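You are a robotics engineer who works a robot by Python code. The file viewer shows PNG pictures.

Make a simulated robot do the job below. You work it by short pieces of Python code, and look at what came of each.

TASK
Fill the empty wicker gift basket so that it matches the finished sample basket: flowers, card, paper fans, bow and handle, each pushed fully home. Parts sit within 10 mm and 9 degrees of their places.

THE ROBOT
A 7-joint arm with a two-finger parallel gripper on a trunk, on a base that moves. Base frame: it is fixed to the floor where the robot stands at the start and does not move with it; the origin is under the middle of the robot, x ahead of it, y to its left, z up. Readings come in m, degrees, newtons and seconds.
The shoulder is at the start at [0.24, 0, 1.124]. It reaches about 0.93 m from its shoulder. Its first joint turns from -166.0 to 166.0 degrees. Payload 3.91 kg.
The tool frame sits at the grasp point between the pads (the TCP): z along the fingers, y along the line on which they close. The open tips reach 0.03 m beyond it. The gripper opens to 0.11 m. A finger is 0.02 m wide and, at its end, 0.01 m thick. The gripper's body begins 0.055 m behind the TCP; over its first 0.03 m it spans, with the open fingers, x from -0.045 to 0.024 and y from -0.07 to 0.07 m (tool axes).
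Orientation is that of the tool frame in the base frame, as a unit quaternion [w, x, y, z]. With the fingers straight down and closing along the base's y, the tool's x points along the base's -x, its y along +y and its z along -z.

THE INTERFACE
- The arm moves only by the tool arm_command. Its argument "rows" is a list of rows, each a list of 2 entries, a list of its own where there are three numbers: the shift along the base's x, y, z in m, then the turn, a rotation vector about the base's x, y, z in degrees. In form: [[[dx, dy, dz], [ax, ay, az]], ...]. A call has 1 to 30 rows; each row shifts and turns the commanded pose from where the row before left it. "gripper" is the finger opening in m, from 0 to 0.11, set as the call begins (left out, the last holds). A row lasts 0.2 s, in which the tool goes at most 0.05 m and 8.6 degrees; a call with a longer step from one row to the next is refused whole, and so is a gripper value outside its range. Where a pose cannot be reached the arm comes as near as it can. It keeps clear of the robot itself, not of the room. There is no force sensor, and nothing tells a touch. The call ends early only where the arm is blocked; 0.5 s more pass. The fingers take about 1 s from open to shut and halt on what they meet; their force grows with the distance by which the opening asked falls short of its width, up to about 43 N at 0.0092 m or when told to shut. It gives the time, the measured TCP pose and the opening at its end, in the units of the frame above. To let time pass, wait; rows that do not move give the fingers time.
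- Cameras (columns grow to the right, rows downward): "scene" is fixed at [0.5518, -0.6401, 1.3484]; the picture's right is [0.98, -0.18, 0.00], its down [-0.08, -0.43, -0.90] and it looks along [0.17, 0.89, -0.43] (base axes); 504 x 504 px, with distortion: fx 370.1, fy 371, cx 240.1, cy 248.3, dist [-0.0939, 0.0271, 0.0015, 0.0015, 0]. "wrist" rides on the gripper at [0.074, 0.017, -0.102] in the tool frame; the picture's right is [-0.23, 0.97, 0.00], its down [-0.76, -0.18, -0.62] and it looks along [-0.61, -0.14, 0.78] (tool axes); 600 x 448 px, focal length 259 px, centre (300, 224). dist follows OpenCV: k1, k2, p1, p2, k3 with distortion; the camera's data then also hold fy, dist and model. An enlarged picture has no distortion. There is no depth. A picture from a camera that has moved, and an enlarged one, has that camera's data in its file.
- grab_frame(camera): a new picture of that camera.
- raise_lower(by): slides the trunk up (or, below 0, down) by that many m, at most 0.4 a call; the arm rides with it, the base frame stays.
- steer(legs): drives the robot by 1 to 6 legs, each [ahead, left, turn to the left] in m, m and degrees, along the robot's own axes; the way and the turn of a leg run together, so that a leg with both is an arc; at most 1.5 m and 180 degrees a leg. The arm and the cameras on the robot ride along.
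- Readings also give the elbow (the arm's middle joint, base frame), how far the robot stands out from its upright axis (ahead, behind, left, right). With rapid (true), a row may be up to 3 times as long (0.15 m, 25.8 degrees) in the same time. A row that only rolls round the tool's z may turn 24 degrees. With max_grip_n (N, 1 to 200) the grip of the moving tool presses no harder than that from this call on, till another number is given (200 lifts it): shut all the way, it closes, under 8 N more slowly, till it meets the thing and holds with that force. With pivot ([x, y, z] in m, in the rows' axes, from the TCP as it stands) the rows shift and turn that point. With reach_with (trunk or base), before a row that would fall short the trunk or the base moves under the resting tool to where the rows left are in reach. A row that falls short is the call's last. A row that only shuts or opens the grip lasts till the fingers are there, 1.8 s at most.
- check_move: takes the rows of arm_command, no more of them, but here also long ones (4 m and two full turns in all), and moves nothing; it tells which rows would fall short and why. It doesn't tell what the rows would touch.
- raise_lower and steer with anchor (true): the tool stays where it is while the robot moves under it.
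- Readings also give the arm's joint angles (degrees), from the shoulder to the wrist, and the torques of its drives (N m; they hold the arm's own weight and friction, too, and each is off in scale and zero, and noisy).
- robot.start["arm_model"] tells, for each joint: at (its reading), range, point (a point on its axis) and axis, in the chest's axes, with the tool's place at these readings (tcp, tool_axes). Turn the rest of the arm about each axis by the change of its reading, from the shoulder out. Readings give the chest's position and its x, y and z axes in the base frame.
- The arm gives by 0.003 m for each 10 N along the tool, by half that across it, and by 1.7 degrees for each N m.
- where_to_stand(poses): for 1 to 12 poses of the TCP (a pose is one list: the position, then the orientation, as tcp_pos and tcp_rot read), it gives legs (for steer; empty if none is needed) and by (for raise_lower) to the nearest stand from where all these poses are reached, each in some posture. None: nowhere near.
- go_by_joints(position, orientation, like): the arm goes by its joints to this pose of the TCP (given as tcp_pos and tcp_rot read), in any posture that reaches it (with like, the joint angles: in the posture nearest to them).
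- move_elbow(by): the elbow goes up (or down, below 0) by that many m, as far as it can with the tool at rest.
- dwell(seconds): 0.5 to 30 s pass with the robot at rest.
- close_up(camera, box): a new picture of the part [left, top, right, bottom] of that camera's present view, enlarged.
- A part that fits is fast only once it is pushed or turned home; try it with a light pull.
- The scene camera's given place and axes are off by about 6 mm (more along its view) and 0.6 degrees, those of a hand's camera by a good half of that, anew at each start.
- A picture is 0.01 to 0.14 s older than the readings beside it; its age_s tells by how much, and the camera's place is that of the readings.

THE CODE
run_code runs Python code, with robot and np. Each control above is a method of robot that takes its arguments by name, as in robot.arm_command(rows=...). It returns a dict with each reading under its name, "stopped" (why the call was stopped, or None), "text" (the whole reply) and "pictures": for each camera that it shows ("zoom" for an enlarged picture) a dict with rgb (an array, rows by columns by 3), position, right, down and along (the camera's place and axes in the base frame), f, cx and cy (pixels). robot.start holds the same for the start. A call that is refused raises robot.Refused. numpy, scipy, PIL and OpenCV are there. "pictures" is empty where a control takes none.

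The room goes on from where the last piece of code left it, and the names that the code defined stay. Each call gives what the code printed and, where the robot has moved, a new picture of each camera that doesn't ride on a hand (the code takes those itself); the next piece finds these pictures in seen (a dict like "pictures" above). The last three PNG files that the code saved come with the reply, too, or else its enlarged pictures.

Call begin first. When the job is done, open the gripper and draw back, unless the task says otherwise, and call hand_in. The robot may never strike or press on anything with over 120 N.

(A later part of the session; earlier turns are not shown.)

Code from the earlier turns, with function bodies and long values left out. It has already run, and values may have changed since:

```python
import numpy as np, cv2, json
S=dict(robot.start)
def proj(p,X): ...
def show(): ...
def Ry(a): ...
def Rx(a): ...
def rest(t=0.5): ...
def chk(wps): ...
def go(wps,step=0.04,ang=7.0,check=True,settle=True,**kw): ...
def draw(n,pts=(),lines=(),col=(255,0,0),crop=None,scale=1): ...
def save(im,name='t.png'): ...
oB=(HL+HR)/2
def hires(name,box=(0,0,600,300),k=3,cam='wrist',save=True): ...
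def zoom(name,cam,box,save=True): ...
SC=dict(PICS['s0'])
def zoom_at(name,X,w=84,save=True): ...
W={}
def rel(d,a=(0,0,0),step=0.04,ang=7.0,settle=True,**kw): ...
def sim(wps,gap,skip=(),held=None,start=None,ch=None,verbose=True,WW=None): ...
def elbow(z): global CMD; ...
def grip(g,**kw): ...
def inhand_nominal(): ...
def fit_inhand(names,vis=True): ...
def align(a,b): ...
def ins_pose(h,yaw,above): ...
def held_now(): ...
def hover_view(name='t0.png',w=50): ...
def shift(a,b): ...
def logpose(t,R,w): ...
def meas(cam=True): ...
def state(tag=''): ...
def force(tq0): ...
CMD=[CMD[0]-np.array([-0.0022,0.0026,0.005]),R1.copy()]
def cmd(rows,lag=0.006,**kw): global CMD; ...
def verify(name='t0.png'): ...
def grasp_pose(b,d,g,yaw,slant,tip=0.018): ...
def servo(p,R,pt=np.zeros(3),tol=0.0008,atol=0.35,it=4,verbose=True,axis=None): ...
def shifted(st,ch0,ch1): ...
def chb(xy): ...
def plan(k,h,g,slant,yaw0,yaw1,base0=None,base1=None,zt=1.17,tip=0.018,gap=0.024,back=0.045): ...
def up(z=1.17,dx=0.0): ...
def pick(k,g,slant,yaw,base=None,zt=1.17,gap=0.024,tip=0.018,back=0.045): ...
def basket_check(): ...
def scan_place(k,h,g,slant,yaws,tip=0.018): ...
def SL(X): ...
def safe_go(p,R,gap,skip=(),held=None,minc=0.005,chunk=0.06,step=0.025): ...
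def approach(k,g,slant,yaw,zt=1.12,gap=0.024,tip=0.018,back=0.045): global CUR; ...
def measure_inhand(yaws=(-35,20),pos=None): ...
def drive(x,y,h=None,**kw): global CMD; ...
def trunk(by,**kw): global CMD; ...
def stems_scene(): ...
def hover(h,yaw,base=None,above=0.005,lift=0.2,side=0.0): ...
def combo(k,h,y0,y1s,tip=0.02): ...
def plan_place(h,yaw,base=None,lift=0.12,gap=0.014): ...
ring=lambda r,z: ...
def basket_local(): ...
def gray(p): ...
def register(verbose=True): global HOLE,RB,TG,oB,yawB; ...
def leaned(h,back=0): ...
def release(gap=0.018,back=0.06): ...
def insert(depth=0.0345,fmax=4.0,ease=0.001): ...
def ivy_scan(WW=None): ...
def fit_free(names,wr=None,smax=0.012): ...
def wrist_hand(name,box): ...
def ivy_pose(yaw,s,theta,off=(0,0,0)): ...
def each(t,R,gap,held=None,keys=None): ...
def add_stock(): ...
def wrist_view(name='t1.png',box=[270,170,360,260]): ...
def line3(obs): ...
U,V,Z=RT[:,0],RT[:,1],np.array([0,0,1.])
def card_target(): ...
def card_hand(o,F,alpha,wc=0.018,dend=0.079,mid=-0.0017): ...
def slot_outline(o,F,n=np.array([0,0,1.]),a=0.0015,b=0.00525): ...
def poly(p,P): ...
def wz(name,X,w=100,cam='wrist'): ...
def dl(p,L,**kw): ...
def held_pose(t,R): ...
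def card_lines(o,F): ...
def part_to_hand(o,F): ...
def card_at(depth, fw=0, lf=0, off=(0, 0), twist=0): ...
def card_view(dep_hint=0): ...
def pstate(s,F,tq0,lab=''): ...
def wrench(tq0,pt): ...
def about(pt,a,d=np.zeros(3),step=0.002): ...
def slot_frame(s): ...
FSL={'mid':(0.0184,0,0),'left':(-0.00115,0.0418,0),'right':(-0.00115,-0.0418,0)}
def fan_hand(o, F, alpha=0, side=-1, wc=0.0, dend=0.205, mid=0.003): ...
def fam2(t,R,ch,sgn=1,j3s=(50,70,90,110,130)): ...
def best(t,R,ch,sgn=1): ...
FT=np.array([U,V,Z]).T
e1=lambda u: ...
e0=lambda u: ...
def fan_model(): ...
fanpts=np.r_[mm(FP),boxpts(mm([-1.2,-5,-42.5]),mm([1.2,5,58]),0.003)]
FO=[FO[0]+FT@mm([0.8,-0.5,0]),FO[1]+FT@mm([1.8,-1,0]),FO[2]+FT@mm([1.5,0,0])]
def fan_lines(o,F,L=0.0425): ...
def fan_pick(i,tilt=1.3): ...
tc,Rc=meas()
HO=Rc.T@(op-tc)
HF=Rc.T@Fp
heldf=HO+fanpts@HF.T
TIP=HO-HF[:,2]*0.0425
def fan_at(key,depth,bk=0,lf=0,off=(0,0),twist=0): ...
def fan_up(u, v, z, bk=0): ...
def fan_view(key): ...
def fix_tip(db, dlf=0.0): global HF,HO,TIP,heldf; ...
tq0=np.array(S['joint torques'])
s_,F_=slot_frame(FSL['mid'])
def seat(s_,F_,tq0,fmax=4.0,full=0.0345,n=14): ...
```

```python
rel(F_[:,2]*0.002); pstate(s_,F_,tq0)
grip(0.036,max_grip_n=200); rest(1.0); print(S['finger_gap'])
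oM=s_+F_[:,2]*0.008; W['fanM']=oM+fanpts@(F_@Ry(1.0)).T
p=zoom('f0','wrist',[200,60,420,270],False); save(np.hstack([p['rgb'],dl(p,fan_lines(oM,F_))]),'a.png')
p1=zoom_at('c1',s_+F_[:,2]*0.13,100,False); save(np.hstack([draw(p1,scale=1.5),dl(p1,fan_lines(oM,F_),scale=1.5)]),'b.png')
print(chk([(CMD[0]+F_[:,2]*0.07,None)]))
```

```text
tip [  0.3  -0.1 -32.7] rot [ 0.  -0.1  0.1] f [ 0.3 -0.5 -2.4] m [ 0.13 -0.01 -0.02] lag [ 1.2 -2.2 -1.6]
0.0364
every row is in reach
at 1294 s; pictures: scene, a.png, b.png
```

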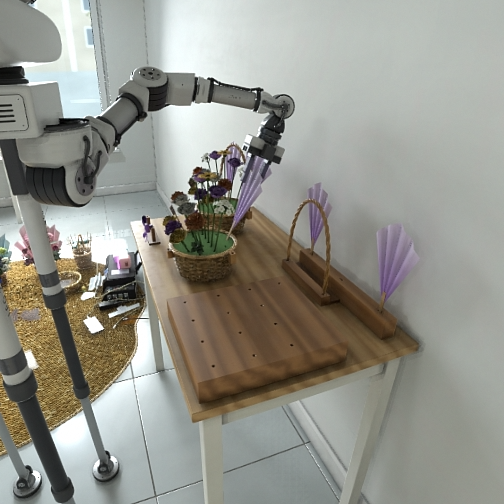

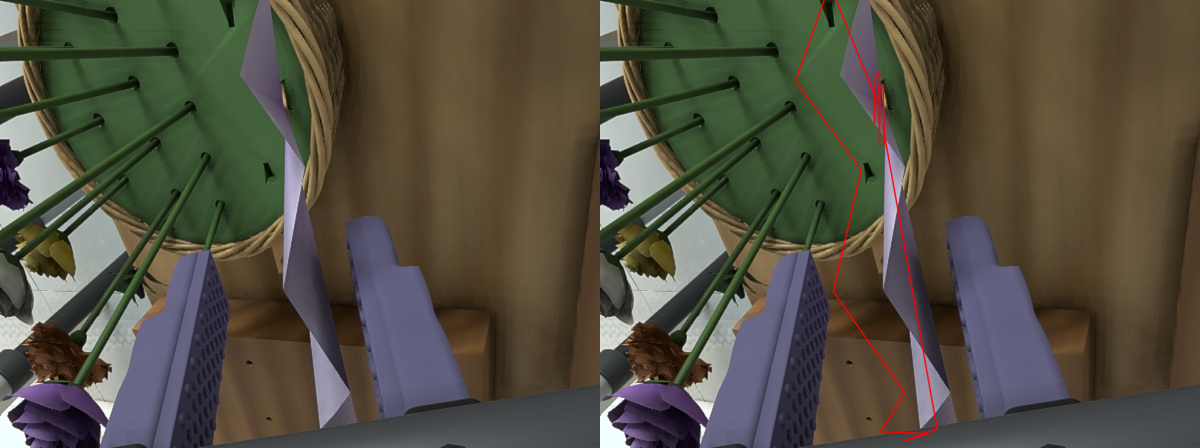

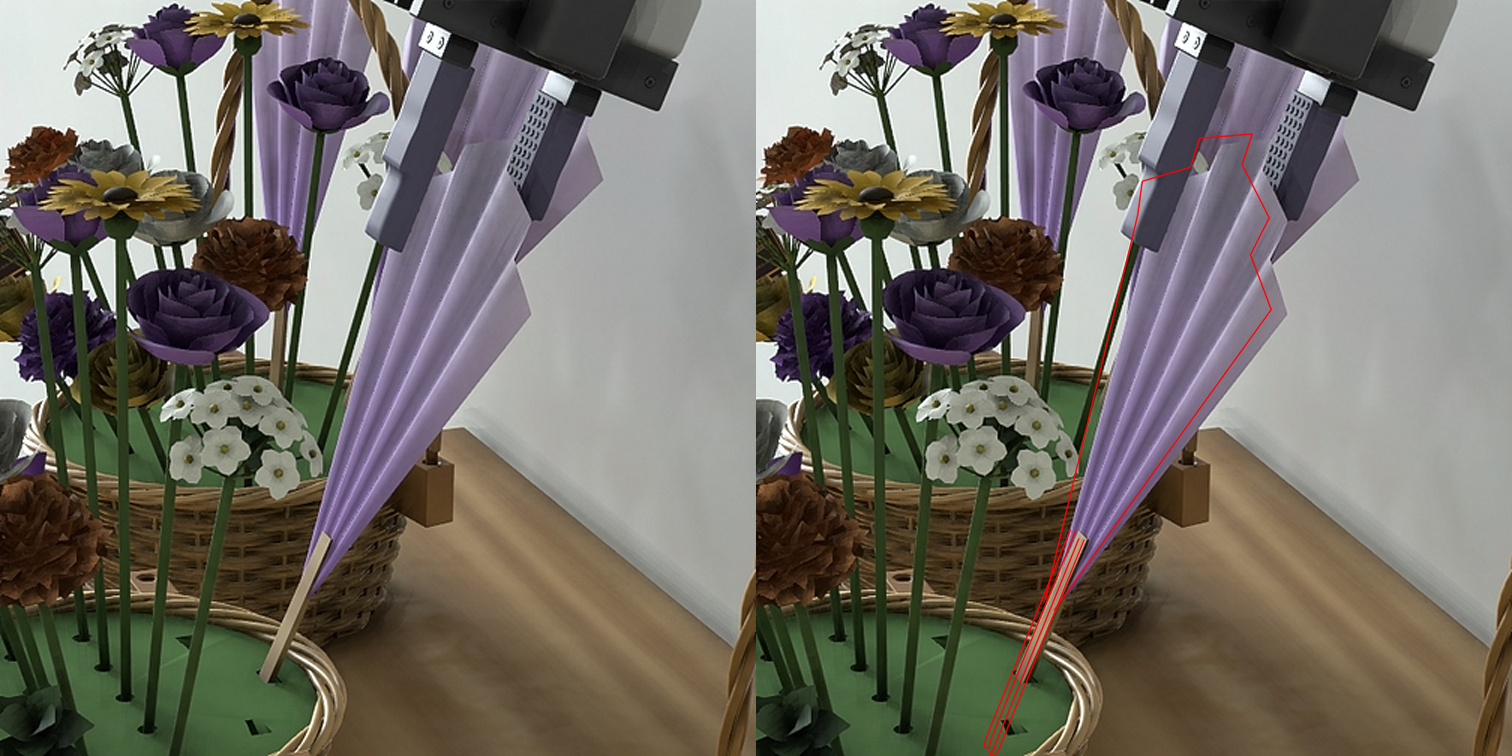

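```python
Fm=F_@Ry(1.6); W['fanM']=oM+fanpts@Fm.T
rel(Fm[:,2]*0.07+Fm[:,0]*0.004,step=0.012); show()
op,Fp,pg,Rg=fan_pick(0,1.0)
wps=[(CMD[0]+U*0.06+[0,0,0.0],Rg),(pg+Fp[:,2]*0.10-U*0.02,Rg),(pg+Fp[:,2]*0.075,Rg),(pg,Rg)]
st=sim(wps,0.04); print(chk(wps))
```

```text
t 1295.9 tcp [0.8232, 0.4027, 1.1296] [-0.127, 0.628, 0.753, -0.149] gap 0.0364 q [-56.2, 116.9, 110.4, 59.2, -125.6, -110.5, 83.4] elbow [0.5434, 0.3611, 1.3113] base [0.1071, 0.0961, 1.4] trunk [-0.674, 0.009] stopped None
  wp 0 ok clear 21 fanM margin 6 J2 [ -61.  118.  105.   65. -121.  -88.   81.] elbow z 1.32
  wp 1 ok clear 29 wall margin 6 J2 [ -48.  118.  106.   61. -121.  -89.   72.] elbow z 1.32
  wp 2 ok clear 8 wall margin 7 J2 [ -45.  114.  108.   56. -120.  -89.   74.] elbow z 1.30
  wp 3 ok clear 7 wall margin 10 J2 [ -46.  110.  111.   61. -117.  -82.   72.] elbow z 1.27
every row is in reach
at 1296 s; pictures: scene
```

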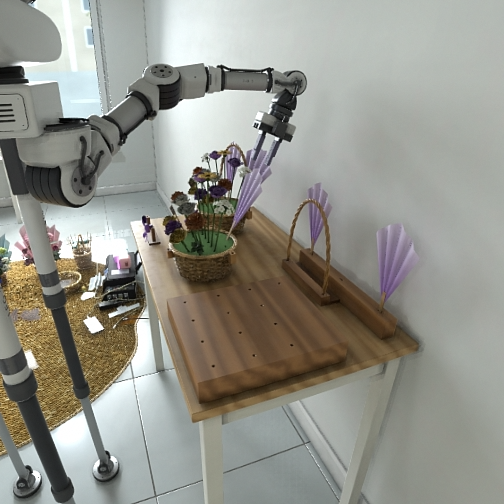

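```python
op,Fp,pg,Rg=fan_pick(0,1.1)
grip(0.04)
safe_go(CMD[0]+U*0.06+[0,0,0.015],Rg,0.04,minc=0.012,step=0.03)
safe_go(pg+Fp[:,2]*0.10-U*0.02,Rg,0.04,minc=0.015,step=0.04)
safe_go(pg+Fp[:,2]*0.075,Rg,0.04,minc=0.006,step=0.015); servo(pg+Fp[:,2]*0.075,Rg); rest(0.5); t,R=meas(); show()
p=wz('f0',FO[0]+Z*0.15,240); save(np.hstack([p['rgb'],dl(p,fan_lines(FO[0],FT))]),'a.png')
p1=zoom_at('c1',FO[0]+Z*0.2,110,False); save(np.hstack([draw(p1,scale=1.3),dl(p1,fan_lines(FO[0],FT),scale=1.3)]),'b.png')
```

```text
least clearance 25 fanM
  least clearance 30 wall
  least clearance 9 wall
  servo 4 [-0.4 -0.7 -0.4] [-0.28 -0.21  0.02]
t 1307.2 tcp [0.9598, 0.3149, 1.1103] [0.003, 0.641, 0.768, 0.008] gap 0.0404 q [-46.0, 108.9, 96.4, 55.9, -108.6, -94.6, 71.5] elbow [0.5972, 0.3337, 1.2729] base [0.1071, 0.0961, 1.4] trunk [-0.674, 0.009] stopped None
at 1307 s; pictures: scene, a.png, b.png
```

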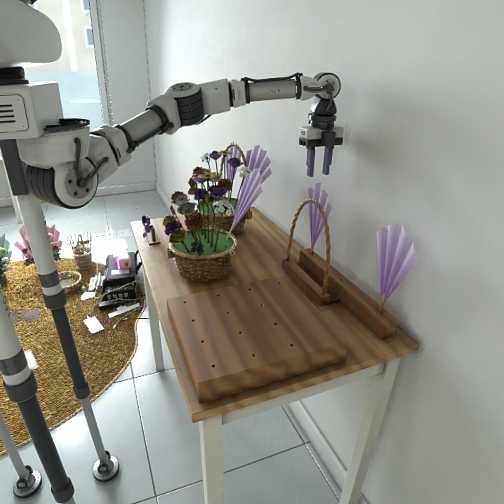

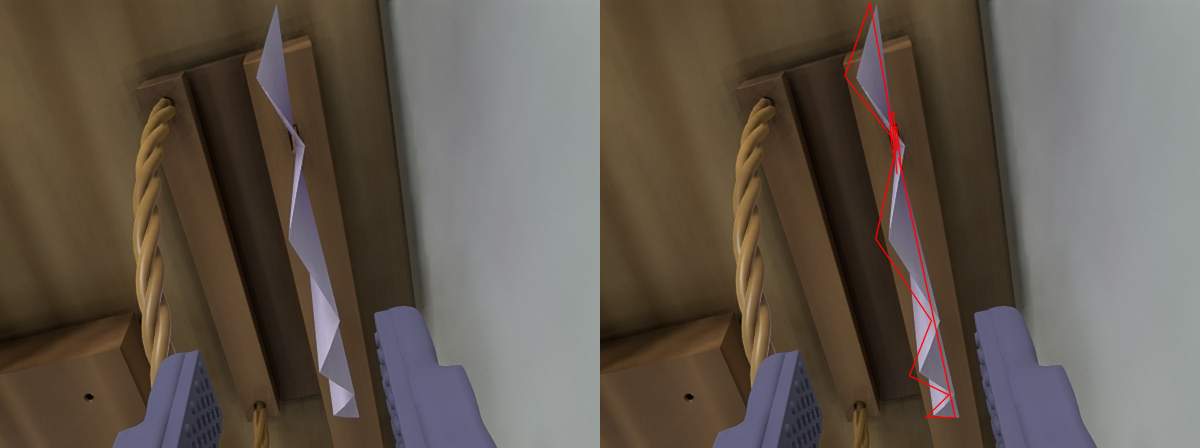

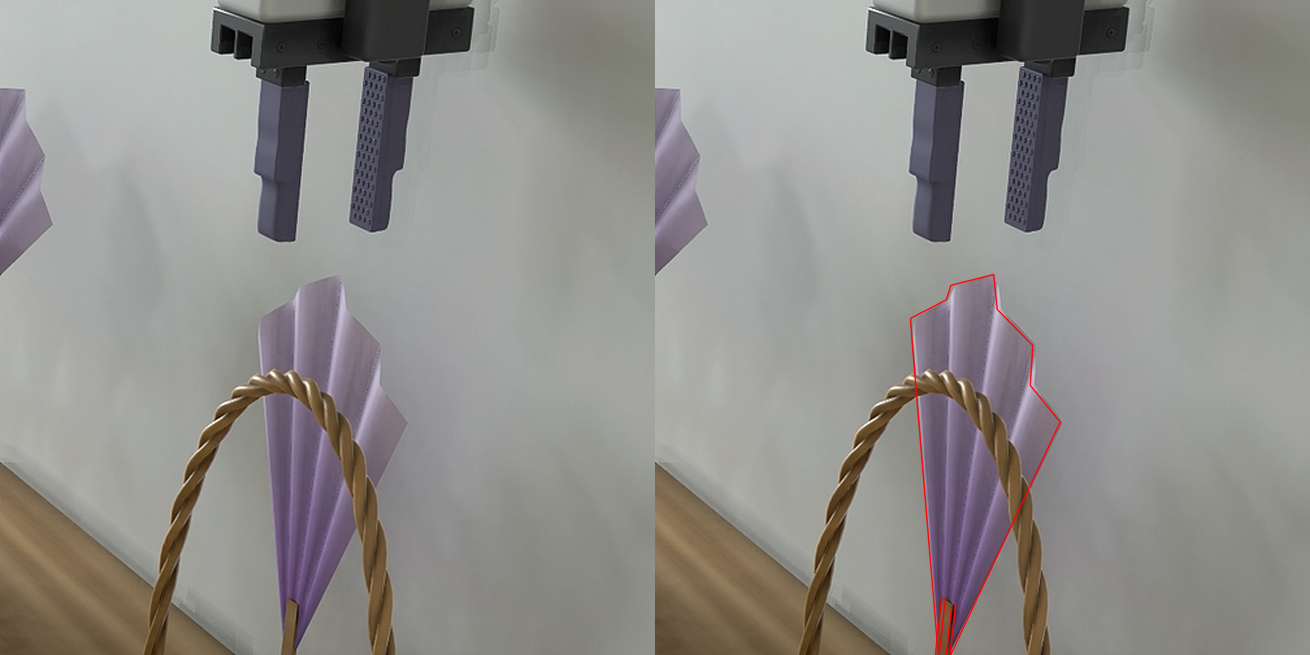

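```python
def fan_grab(i):
    global tq0,tc,Rc,HO,HF,TIP,heldf
    tq0=np.array(S['joint torques'])
    for k in range(3):
        rel(-Fp[:,2]*0.025,step=0.008); t,R=meas(); f=wrench(tq0,np.zeros(3)); print(((t-pg)@Fp*1000).round(1),f.round(1))
        if np.linalg.norm(f[:3])>4: raise RuntimeError('touch')
    servo(pg,Rg); rest(0.5); tq0=np.array(S['joint torques'])
    for g in [0.018,0.012]:
        grip(g); rest(0.5); print(g,S['finger_gap'],wrench(tq0,np.zeros(3)).round(2))
    grip(0.0,max_grip_n=30); rest(1.5); f=wrench(tq0,np.zeros(3)); print(S['finger_gap'],f.round(2))
    if abs(f[:3]@U)>1.2: rel(-U*(f[:3]@U)*0.0007); print(wrench(tq0,np.zeros(3)).round(2))
    tc,Rc=meas(); HO=Rc.T@(op-tc); HF=Rc.T@Fp; TIP=HO-HF[:,2]*0.0425; heldf=HO+fanpts@HF.T
    rel(Fp[:,2]*0.010,step=0.004); t,R=meas(); print(S['finger_gap'],wrench(tq0,np.zeros(3)).round(2),((t-pg)@Fp*1000).round(1))
    p=zoom('f1','wrist',[215,90,395,270],False); save(p['rgb'],'a.png')
    p1=zoom_at('c1',FO[i]+Z*0.14,125,False); save(np.hstack([draw(p1,scale=1.3),dl(p1,fan_lines(*held_pose(t,R)),scale=1.3)]),'b.png')
fan_grab(0)
```

```text
[ 0.4 -0.3 50.9] [-0.2 -0.1  0.2  0.   0.  -0. ]
[-0.7 -0.4 27.2] [-0.1 -0.3  1.1  0.1 -0.  -0. ]
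[-1.1 -0.8  2.3] [-0.5 -0.5  1.6  0.1 -0.  -0. ]
  servo 2 [ 0.2 -0.1 -0.6] [-0.17  0.14  0.11]
0.018 0.0182 [-0.02 -0.02  0.28  0.03  0.01 -0.01]
0.012 0.0123 [-0.01 -0.09  0.35 -0.    0.01  0.01]
0.0086 [ 1.41  0.21  0.15  0.02 -0.02  0.02]
[-0.01 -0.08  0.22  0.03 -0.02 -0.01]
0.0086 [ 0.59  0.45 -0.45 -0.02  0.03 -0.01] [ 0.6  0.7 10.1]
at 1324 s; pictures: scene, a.png, b.png
```

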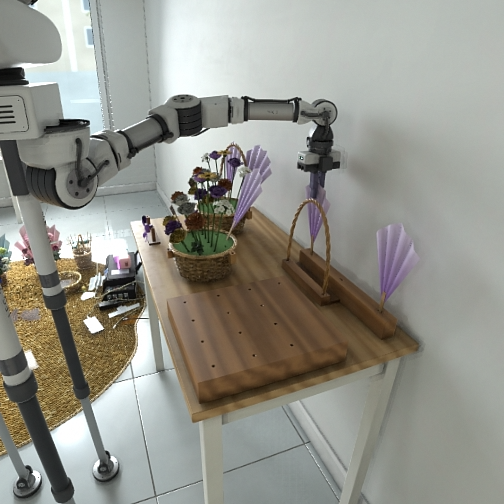

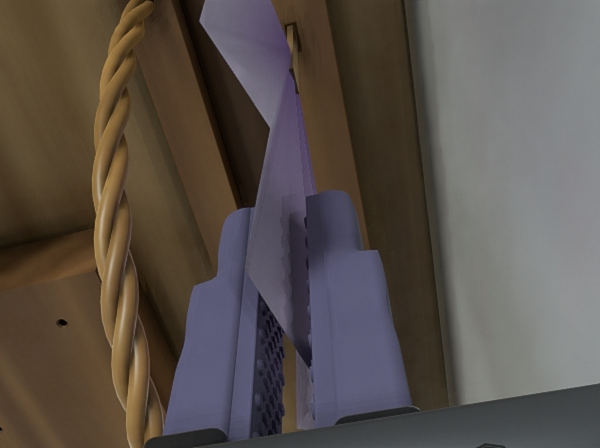

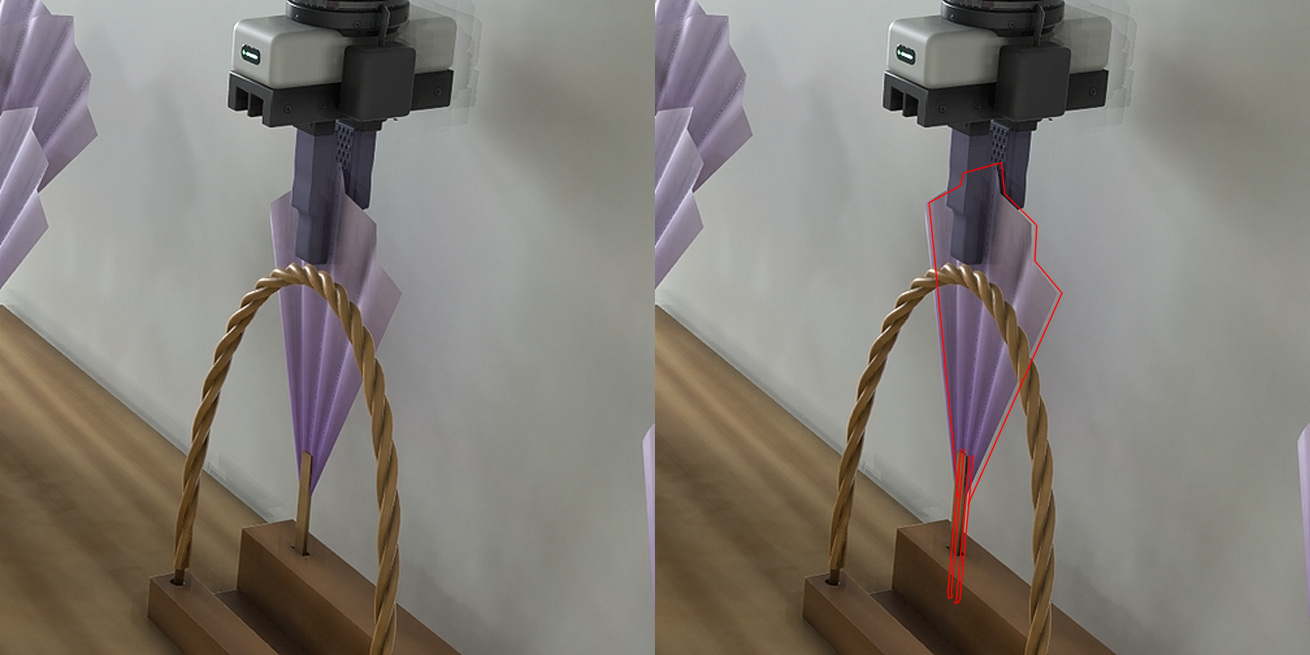

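```python
rel(Fp[:,2]*0.055,step=0.01); print(S['finger_gap'],wrench(tq0,np.zeros(3)).round(2))
del W['fan0']
safe_go(*fan_up(0.977,0.1365,0.895),0.008,held=heldf,minc=0.005,step=0.015)
safe_go(*fan_up(0.977,-0.03,0.895),0.008,held=heldf,minc=0.010,step=0.02); rest(0.5)
def fan_inhand():
    t,R=meas(); o,F=held_pose(t,R); c=proj(SC,o+F[:,2]*0.1)[0]
    p1=hires('fs',[int(v) for v in np.r_[c-[42,63],c+[42,63]]],6,'scene',save=False); p1['hand']=(t,R)
    save(np.hstack([draw(p1,scale=1.3),dl(p1,fan_lines(o,F),scale=1.3)]),'b.png')
    u=proj(wrist_hand('tmp',[0,0,600,448]),TIP)[0]
    p=wrist_hand('fw',[u[0]-37,u[1]-18,u[0]+38,u[1]+38]); save(np.hstack([draw(p),dl(p,fan_lines(HO,HF)[10:])]),'a.png')
fan_inhand()
uB,vB=oB@U,oB@V
wps=[fan_up(0.977,-0.125,0.895),fan_up(0.86,-0.125,0.90,5),fan_up(uB+0.002,0.05,0.90,14),fan_up(uB+0.002,vB,0.90,14),fan_at('left',-0.032),fan_at('left',0),fan_at('left',0.0345)]
st=sim(wps,0.008,held=heldf); print(chk(wps))
```

```text
0.0086 [ 0.02  0.1  -0.83 -0.    0.03  0.  ]
  least clearance 15 wall
  least clearance 21 handle/held
  wp 0 ok clear 21 fan2/held margin 11 J2 [ -23.  112.   97.   55. -112.  -97.   49.] elbow z 1.29
  wp 1 ok clear 34 fan2/held margin 8 J2 [ -34.  116.   91.   79. -119.  -97.   36.] elbow z 1.31
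  wp 2 ok clear 50 None margin 8 J2 [ -62.  115.   85.   95. -125. -102.   45.] elbow z 1.31
  wp 3 ok clear 22 basket/held margin 7 J6 [ -77.  112.   86.   86. -116. -108.   70.] elbow z 1.29
  wp 4 ok clear 22 basket/held margin 0 J6 [ -75.  106.   90.   58. -119. -115.   95.] elbow z 1.26
  wp 5 ok clear 1 basket/held margin 1 J6 [ -78.  104.   91.   65. -119. -111.   93.] elbow z 1.25
  wp 6 ok clear 1 basket/held margin 5 J6 [ -81.  102.   91.   71. -118. -108.   90.] elbow z 1.23
every row is in reach
at 1332 s; pictures: scene, b.png, a.png
```

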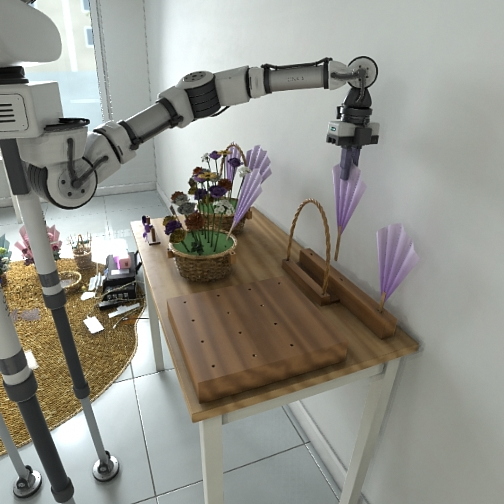

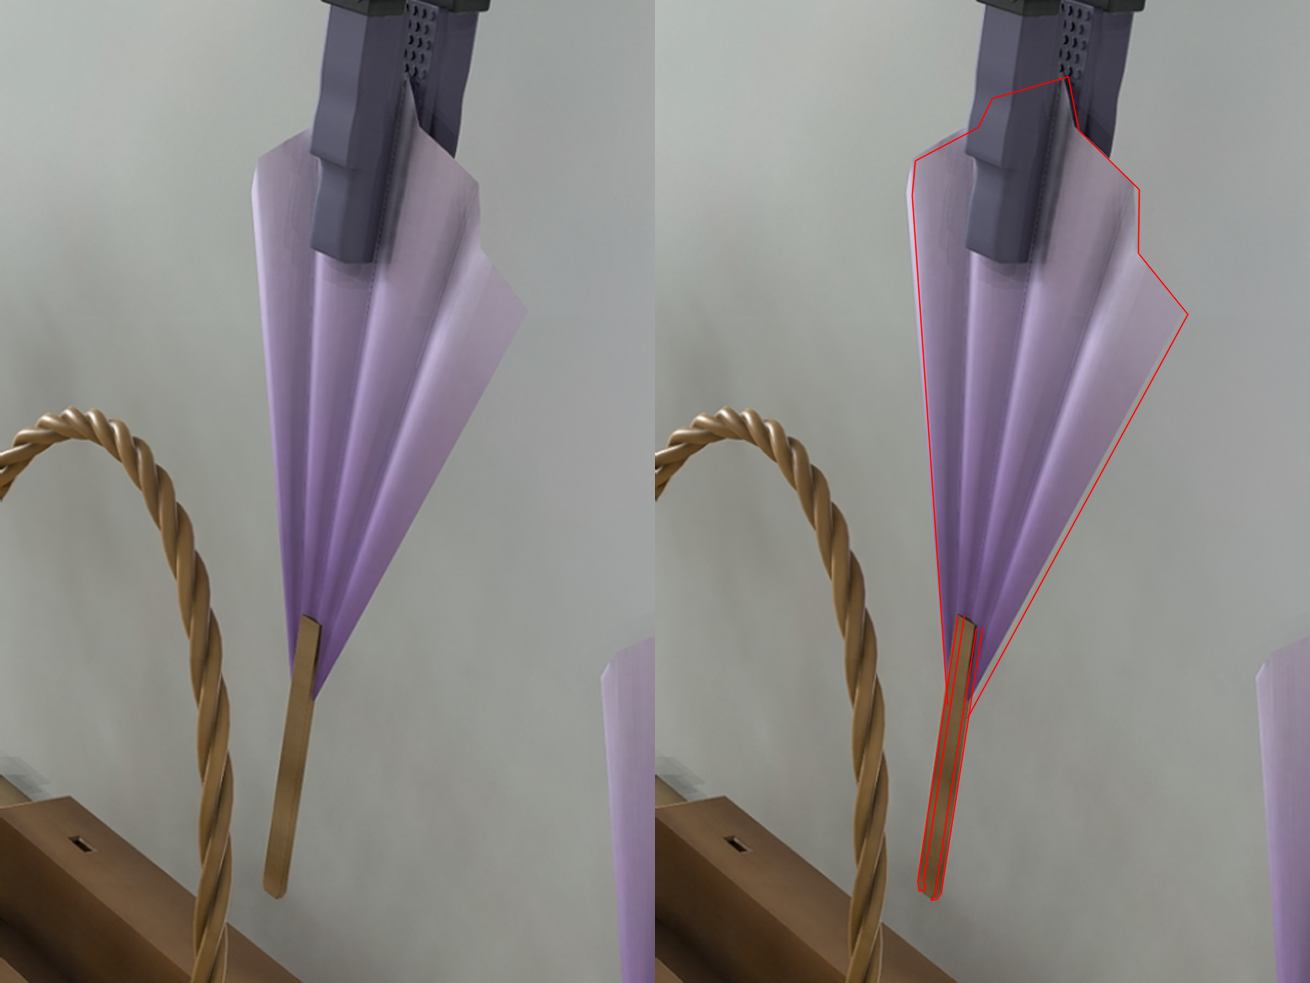

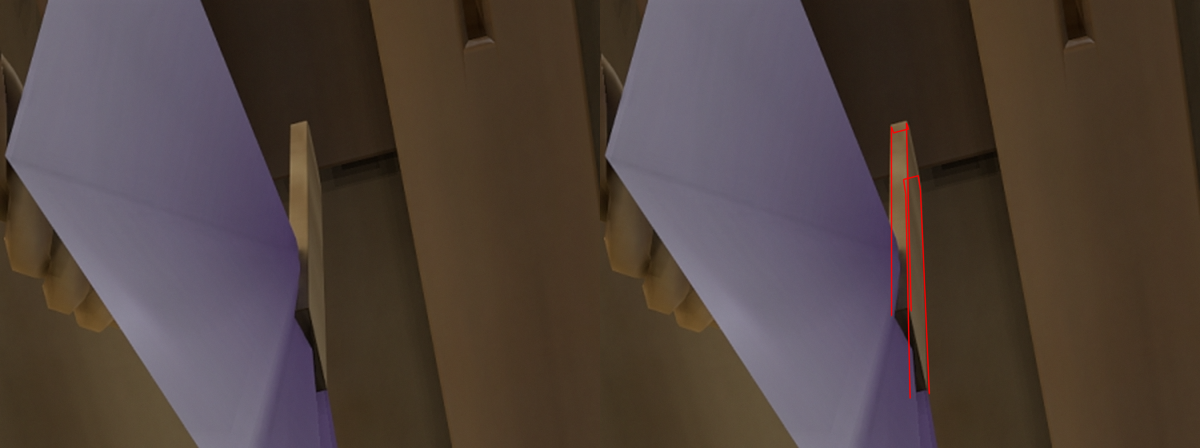

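```python
for w_ in wps[:3]: safe_go(*w_,0.008,held=heldf,minc=0.012,step=0.025)
rest(0.5); t,R=meas(); show()
p=zoom('f1','wrist',[0,0,600,448],False); save(draw(p,scale=1.5),'a.png')
p1=zoom_at('c1',oB+Z*0.12,130,False); save(draw(p1,scale=2),'b.png')
```

```text
least clearance 21 fan2/held
  least clearance 34 fan2/held
  least clearance 50 None
t 1341.1 tcp [0.7852, 0.1968, 1.1421] [-0.083, 0.634, 0.763, -0.095] gap 0.0086 q [-61.3, 111.2, 82.1, 95.5, -122.3, -105.5, 42.5] elbow [0.5248, 0.3836, 1.2923] base [0.1071, 0.0961, 1.4] trunk [-0.674, 0.009] stopped None
at 1341 s; pictures: scene, a.png, b.png
```

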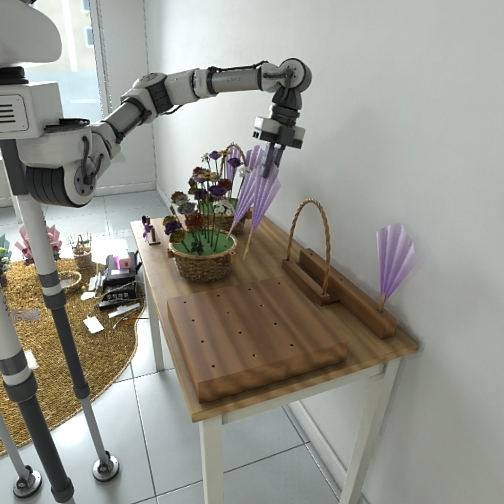

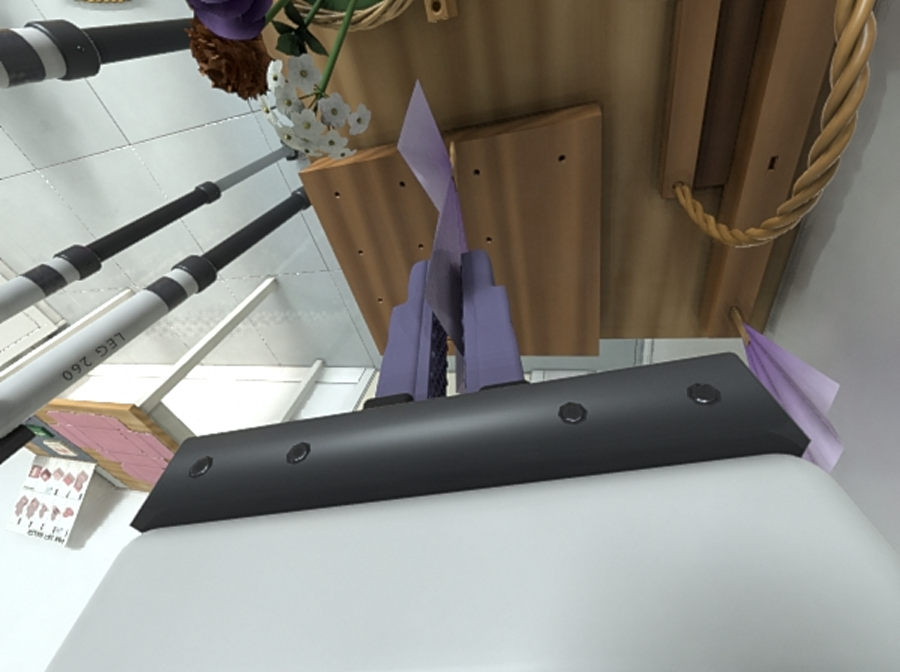

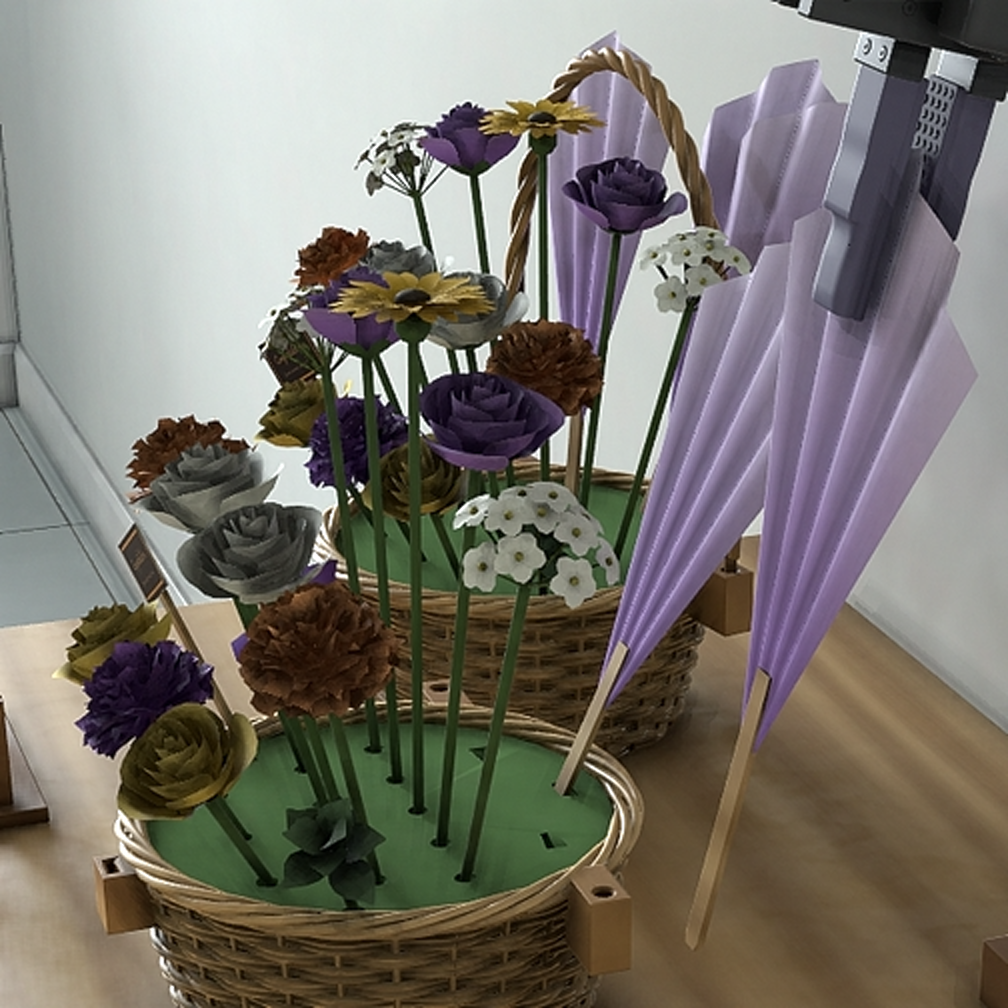

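```python
elbow(S['elbow'][2]+0.03)
safe_go(*wps[3],0.008,held=heldf,minc=0.012,step=0.02)
safe_go(*fan_at('left',-0.032),0.008,held=heldf,minc=0.012,step=0.015); show()
if S['joint angles'][5]<-111: elbow(S['elbow'][2]+0.03)
go([fan_at('left',-0.015)],step=0.008); servo(*fan_at('left',-0.015),pt=TIP,tol=0.001); rest(0.5); show(); fan_view('left');
```

```text
t 1342.2 tcp [0.7865, 0.1981, 1.1419] [-0.082, 0.634, 0.763, -0.094] gap 0.0086 q [-61.9, 116.3, 86.7, 95.5, -126.3, -101.2, 45.5] elbow [0.5164, 0.3775, 1.3221] base [0.1071, 0.0961, 1.4] trunk [-0.674, 0.009] stopped None
  least clearance 22 basket/held
  least clearance 22 basket/held
t 1349.7 tcp [0.7382, 0.5112, 1.1287] [0.021, 0.643, 0.742, -0.188] gap 0.0086 q [-75.2, 106.6, 90.8, 57.6, -118.9, -115.1, 95.8] elbow [0.4535, 0.431, 1.2596] base [0.1071, 0.0961, 1.4] trunk [-0.674, 0.009] stopped None
t 1350.9 tcp [0.7382, 0.5112, 1.1288] [0.021, 0.643, 0.742, -0.188] gap 0.0086 q [-74.6, 111.7, 100.2, 57.5, -127.0, -111.0, 98.8] elbow [0.4558, 0.4215, 1.2817] base [0.1071, 0.0961, 1.4] trunk [-0.674, 0.009] stopped None
  servo 4 [-0.8 -0.6  0.4] [-0.29  0.23 -0.  ]
t 1356.6 tcp [0.737, 0.5035, 1.113] [0.024, 0.643, 0.742, -0.186] gap 0.0086 q [-76.4, 111.5, 100.7, 62.0, -127.9, -107.8, 97.3] elbow [0.4459, 0.4277, 1.281] base [0.1071, 0.0961, 1.4] trunk [-0.674, 0.009] stopped None
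tip in slot frame [ 1.   0.6 15. ] rot [ 0.26 -0.26 -0.01]
at 1357 s; pictures: scene, a.png, b.png
```

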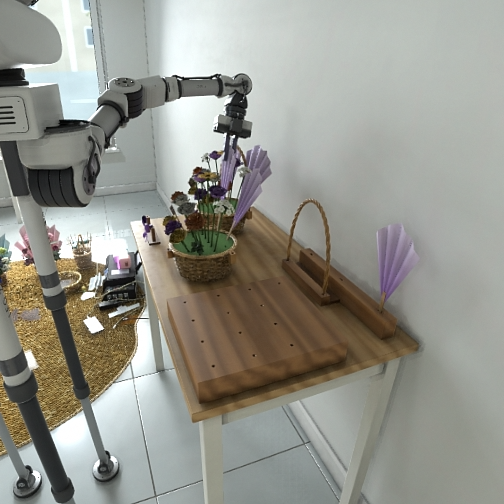

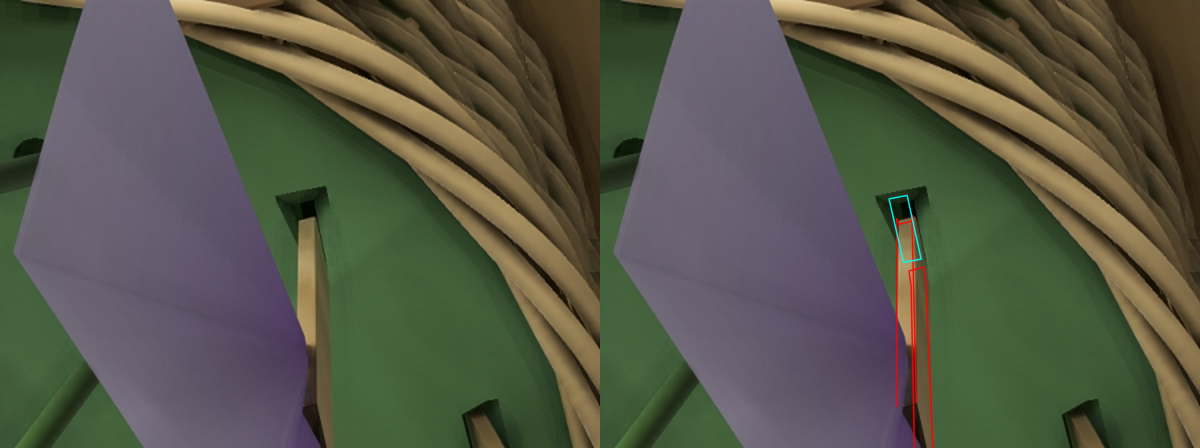

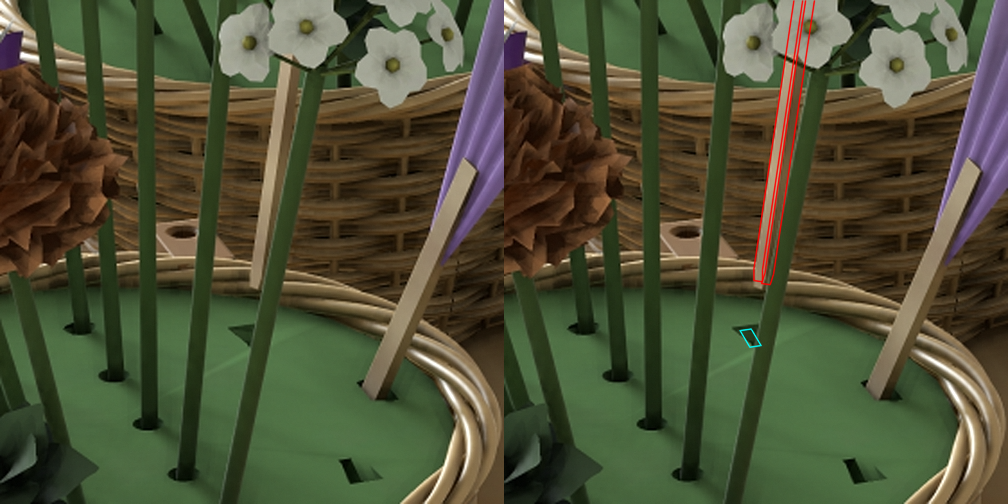

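```python
s_,F_=slot_frame(FSL['left'])
rel(-F_[:,2]*0.011-F_[:,1]*0.0005,step=0.004); rest(0.5); tq0=np.array(S['joint torques']); x,f=pstate(s_,F_,tq0); fan_view('left');
```

```text
tip [1.6 0.2 4. ] rot [ 0.2 -0.3 -0. ] f [0. 0. 0.] m [0. 0. 0.] lag [ 1.7 -2.6 -1.6]
tip in slot frame [1.6 0.2 4. ] rot [ 0.25 -0.33 -0.01]
at 1359 s; pictures: scene, a.png, b.png
```

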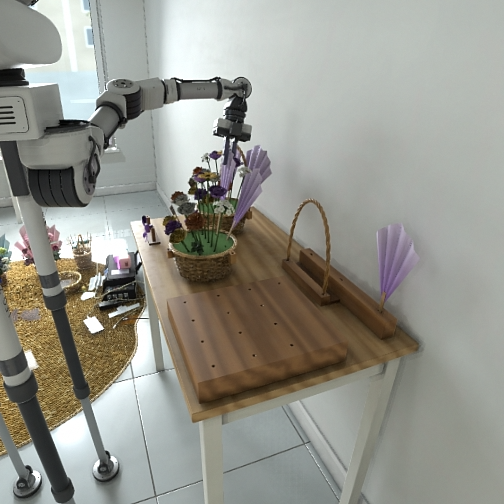

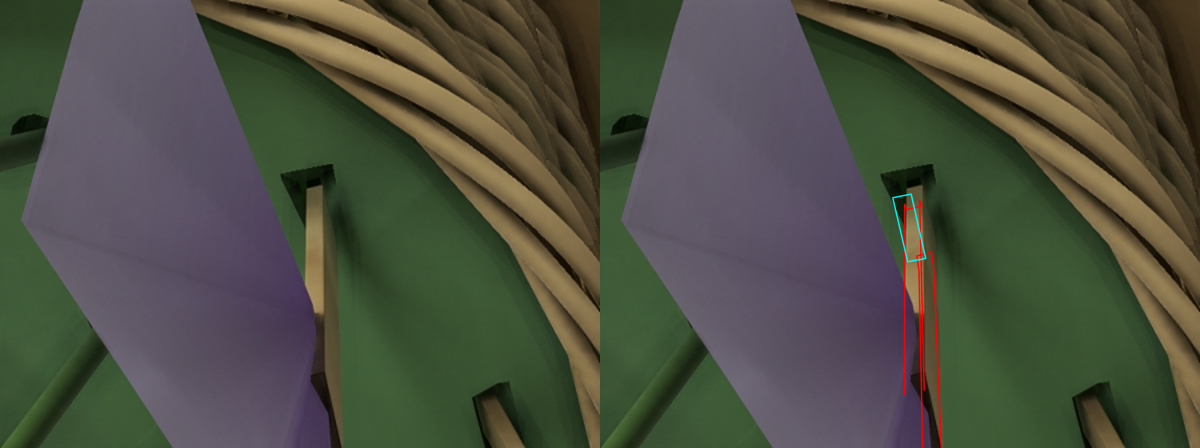

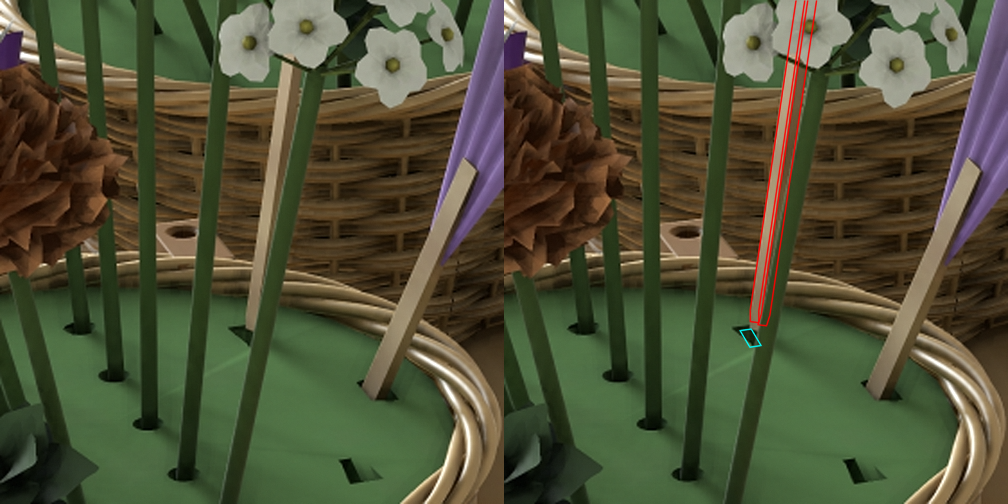

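```python
rel(-F_[:,0]*0.0008-F_[:,2]*0.003,step=0.002); x,f=pstate(s_,F_,tq0); ok=True
for i in range(4):
    rel(-F_[:,2]*0.0035,step=0.002); x,f=pstate(s_,F_,tq0,i)
    if np.linalg.norm(f)>2.5: ok=False; break
if ok: seat(s_,F_,tq0,fmax=3.5)
fan_view('left');
```

```text
tip [1.  0.  1.8] rot [ 0.3 -0.3 -0. ] f [ 0.1 -0.3  0.3] m [0.06 0.02 0.01] lag [ 1.5 -2.4 -2.4]
0 tip [ 0.5  0.1 -2.4] rot [ 0.1 -0.3 -0.1] f [ 0.1  0.3 -0.7] m [ 0.05  0.01 -0.  ] lag [ 2.  -2.5 -1.6]
1 tip [-0.2  0.6 -5.5] rot [ 0.2 -0.1 -0.2] f [-0.4  1.1  0. ] m [0.02 0.02 0.01] lag [ 2.7 -3.  -2.1]
2 tip [-0.4  0.3 -9. ] rot [ 0.4 -0.  -0.2] f [-0.1  0.4 -0. ] m [0.05 0.01 0.  ] lag [ 2.9 -2.7 -2. ]
3 tip [ -0.5   0.1 -12.5] rot [ 0.4 -0.1 -0.2] f [-0.2  0.5 -0.1] m [0.02 0.   0.01] lag [ 3.  -2.6 -2. ]
 tip [ -0.5   0.1 -12.5] rot [ 0.4 -0.1 -0.2] f [-0.2  0.5 -0.1] m [0.02 0.   0.01] lag [ 3.  -2.6 -2. ]
0 tip [  0.1   0.1 -16.9] rot [ 0.2 -0.1 -0.3] f [-0.3  0.7 -0.3] m [ 0.03 -0.01  0.  ] lag [ 2.4 -2.5 -2.7]
1 tip [ -0.1   0.6 -22.3] rot [ 0.6 -0.2 -0.3] f [-0.3  0.   0. ] m [ 0.04  0.   -0.01] lag [ 2.5 -3.  -2.3]
2 tip [ -0.5   0.3 -28.3] rot [ 0.4 -0.1 -0.2] f [-0.2  0.2 -0.7] m [-0.01  0.01 -0.01] lag [ 3.  -2.8 -1.3]
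3 tip [  0.3  -0.3 -29.5] rot [ 0.4 -0.1 -0.3] f [ 0.1 -0.3 -0.1] m [ 0.13  0.01 -0.01] lag [ 2.2 -2.1 -1.6]
4 tip [ -0.2  -0.1 -30.7] rot [ 0.4 -0.1 -0.2] f [ 0.1 -0.2  0.1] m [0.02 0.01 0.04] lag [ 2.6 -2.3 -1.9]
5 tip [  0.1   0.2 -32. ] rot [ 0.4 -0.  -0.2] f [ 0.1 -0.2  0.3] m [ 0.04  0.   -0.01] lag [ 2.4 -2.7 -2. ]
6 tip [  0.2   0.  -32.7] rot [ 0.5 -0.3 -0.2] f [-0.3 -0.3 -3. ] m [ 0.03  0.   -0.02] lag [ 2.3 -2.4 -2.9]
7 tip [ -0.2   0.  -33.5] rot [ 0.5 -0.2 -0.3] f [ 0.  -0.2 -5.9] m [ 0.05 -0.   -0.02] lag [ 2.7 -2.4 -3.6]
tip in slot frame [ -0.2   0.  -33.5] rot [ 0.45 -0.2  -0.29]
at 1374 s; pictures: scene, a.png, b.png
```

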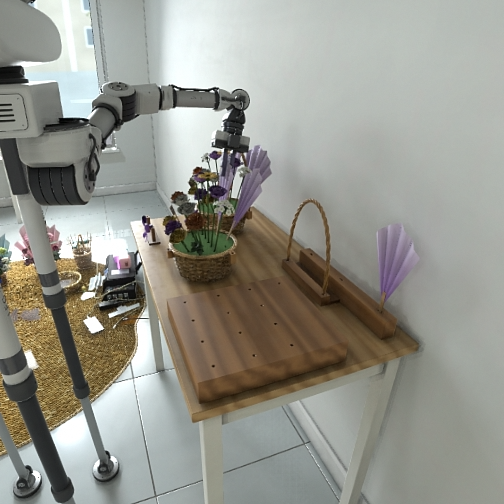

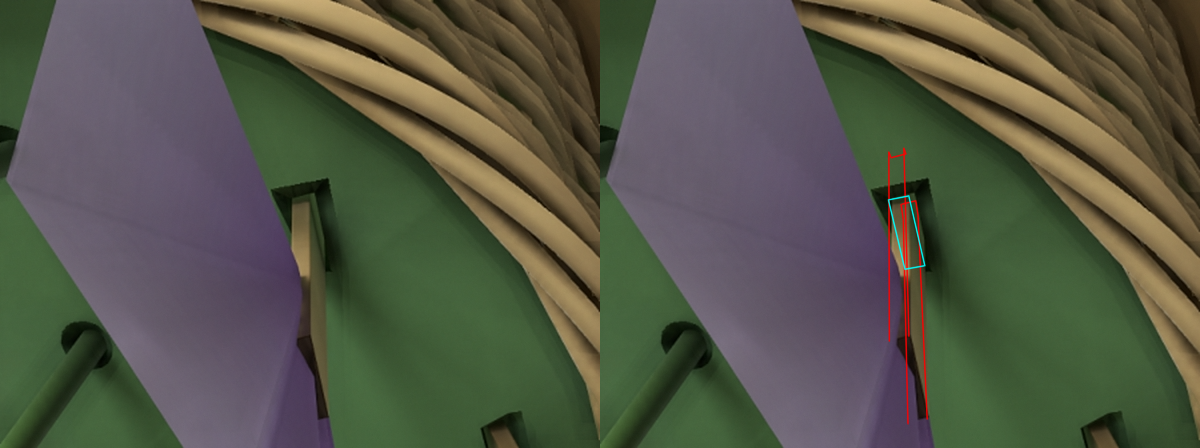

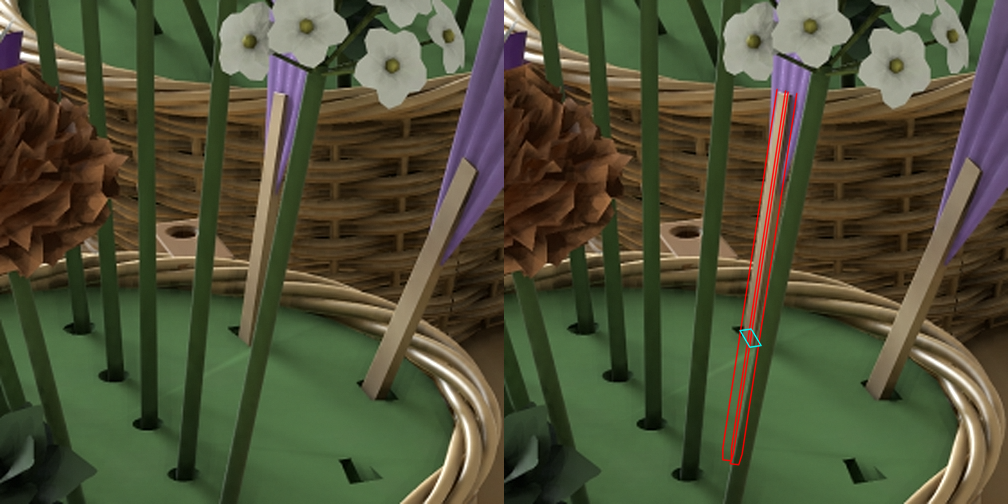

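```python
def fan_release(name):
    rel(F_[:,2]*0.002); pstate(s_,F_,tq0)
    t,R=meas(); print(each(t,R,0.036))
    grip(0.036,max_grip_n=200); rest(1.0); print(S['finger_gap'])
    oM=s_+F_[:,2]*0.008; Fm=F_@Ry(1.5); W[name]=oM+fanpts@Fm.T
    p=zoom('f0','wrist',[200,60,420,270],False); save(np.hstack([p['rgb'],dl(p,fan_lines(oM,Fm))]),'a.png')
    t=chk([(CMD[0]+Fm[:,2]*0.075+Fm[:,0]*0.003,None)]); print(t)
    if 'every row' in t: rel(Fm[:,2]*0.075+Fm[:,0]*0.003,step=0.012); show()
    p1=zoom_at('c1',s_+F_[:,2]*0.13,110,False); save(np.hstack([draw(p1,scale=1.3),dl(p1,fan_lines(oM,Fm),scale=1.3)]),'b.png')
fan_release('fanL')
op,Fp,pg,Rg=fan_pick(2,1.15)
wps=[(CMD[0]+[0.03,-0.04,0.025],Rg),(pg+Fp[:,2]*0.11-U*0.03,Rg),(pg+Fp[:,2]*0.075,Rg),(pg,Rg)]
st=sim(wps,0.04); print(chk(wps))
```

```text
tip [ -0.7   0.6 -33.5] rot [ 0.4 -0.1 -0.2] f [-0.1 -0.2 -0.5] m [ 0.03 -0.01 -0.01] lag [ 3.2 -3.  -1.6]
{}
0.036
every row is in reach
t 1379.7 tcp [0.7466, 0.5105, 1.1365] [0.023, 0.646, 0.74, -0.186] gap 0.036 q [-72.9, 111.6, 99.9, 55.0, -126.5, -111.9, 99.5] elbow [0.4663, 0.4203, 1.286] base [0.1071, 0.0961, 1.4] trunk [-0.674, 0.009] stopped None
  wp 0 ok clear 29 fanL margin 4 J2 [ -81.  120.   95.   78. -121.  -90.   85.] elbow z 1.34
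  wp 1 ok clear 40 wall margin 1 J2 [ -15.  116.  107.   52. -119.  -93.   47.] elbow z 1.31
  wp 2 ok clear 9 wall margin 9 J2 [ -10.  111.  109.   42. -117.  -93.   52.] elbow z 1.28
  wp 3 ok clear 8 wall margin 14 J2 [ -12.  106.  111.   48. -115.  -85.   49.] elbow z 1.25
every row is in reach
at 1380 s; pictures: scene, a.png, b.png
```

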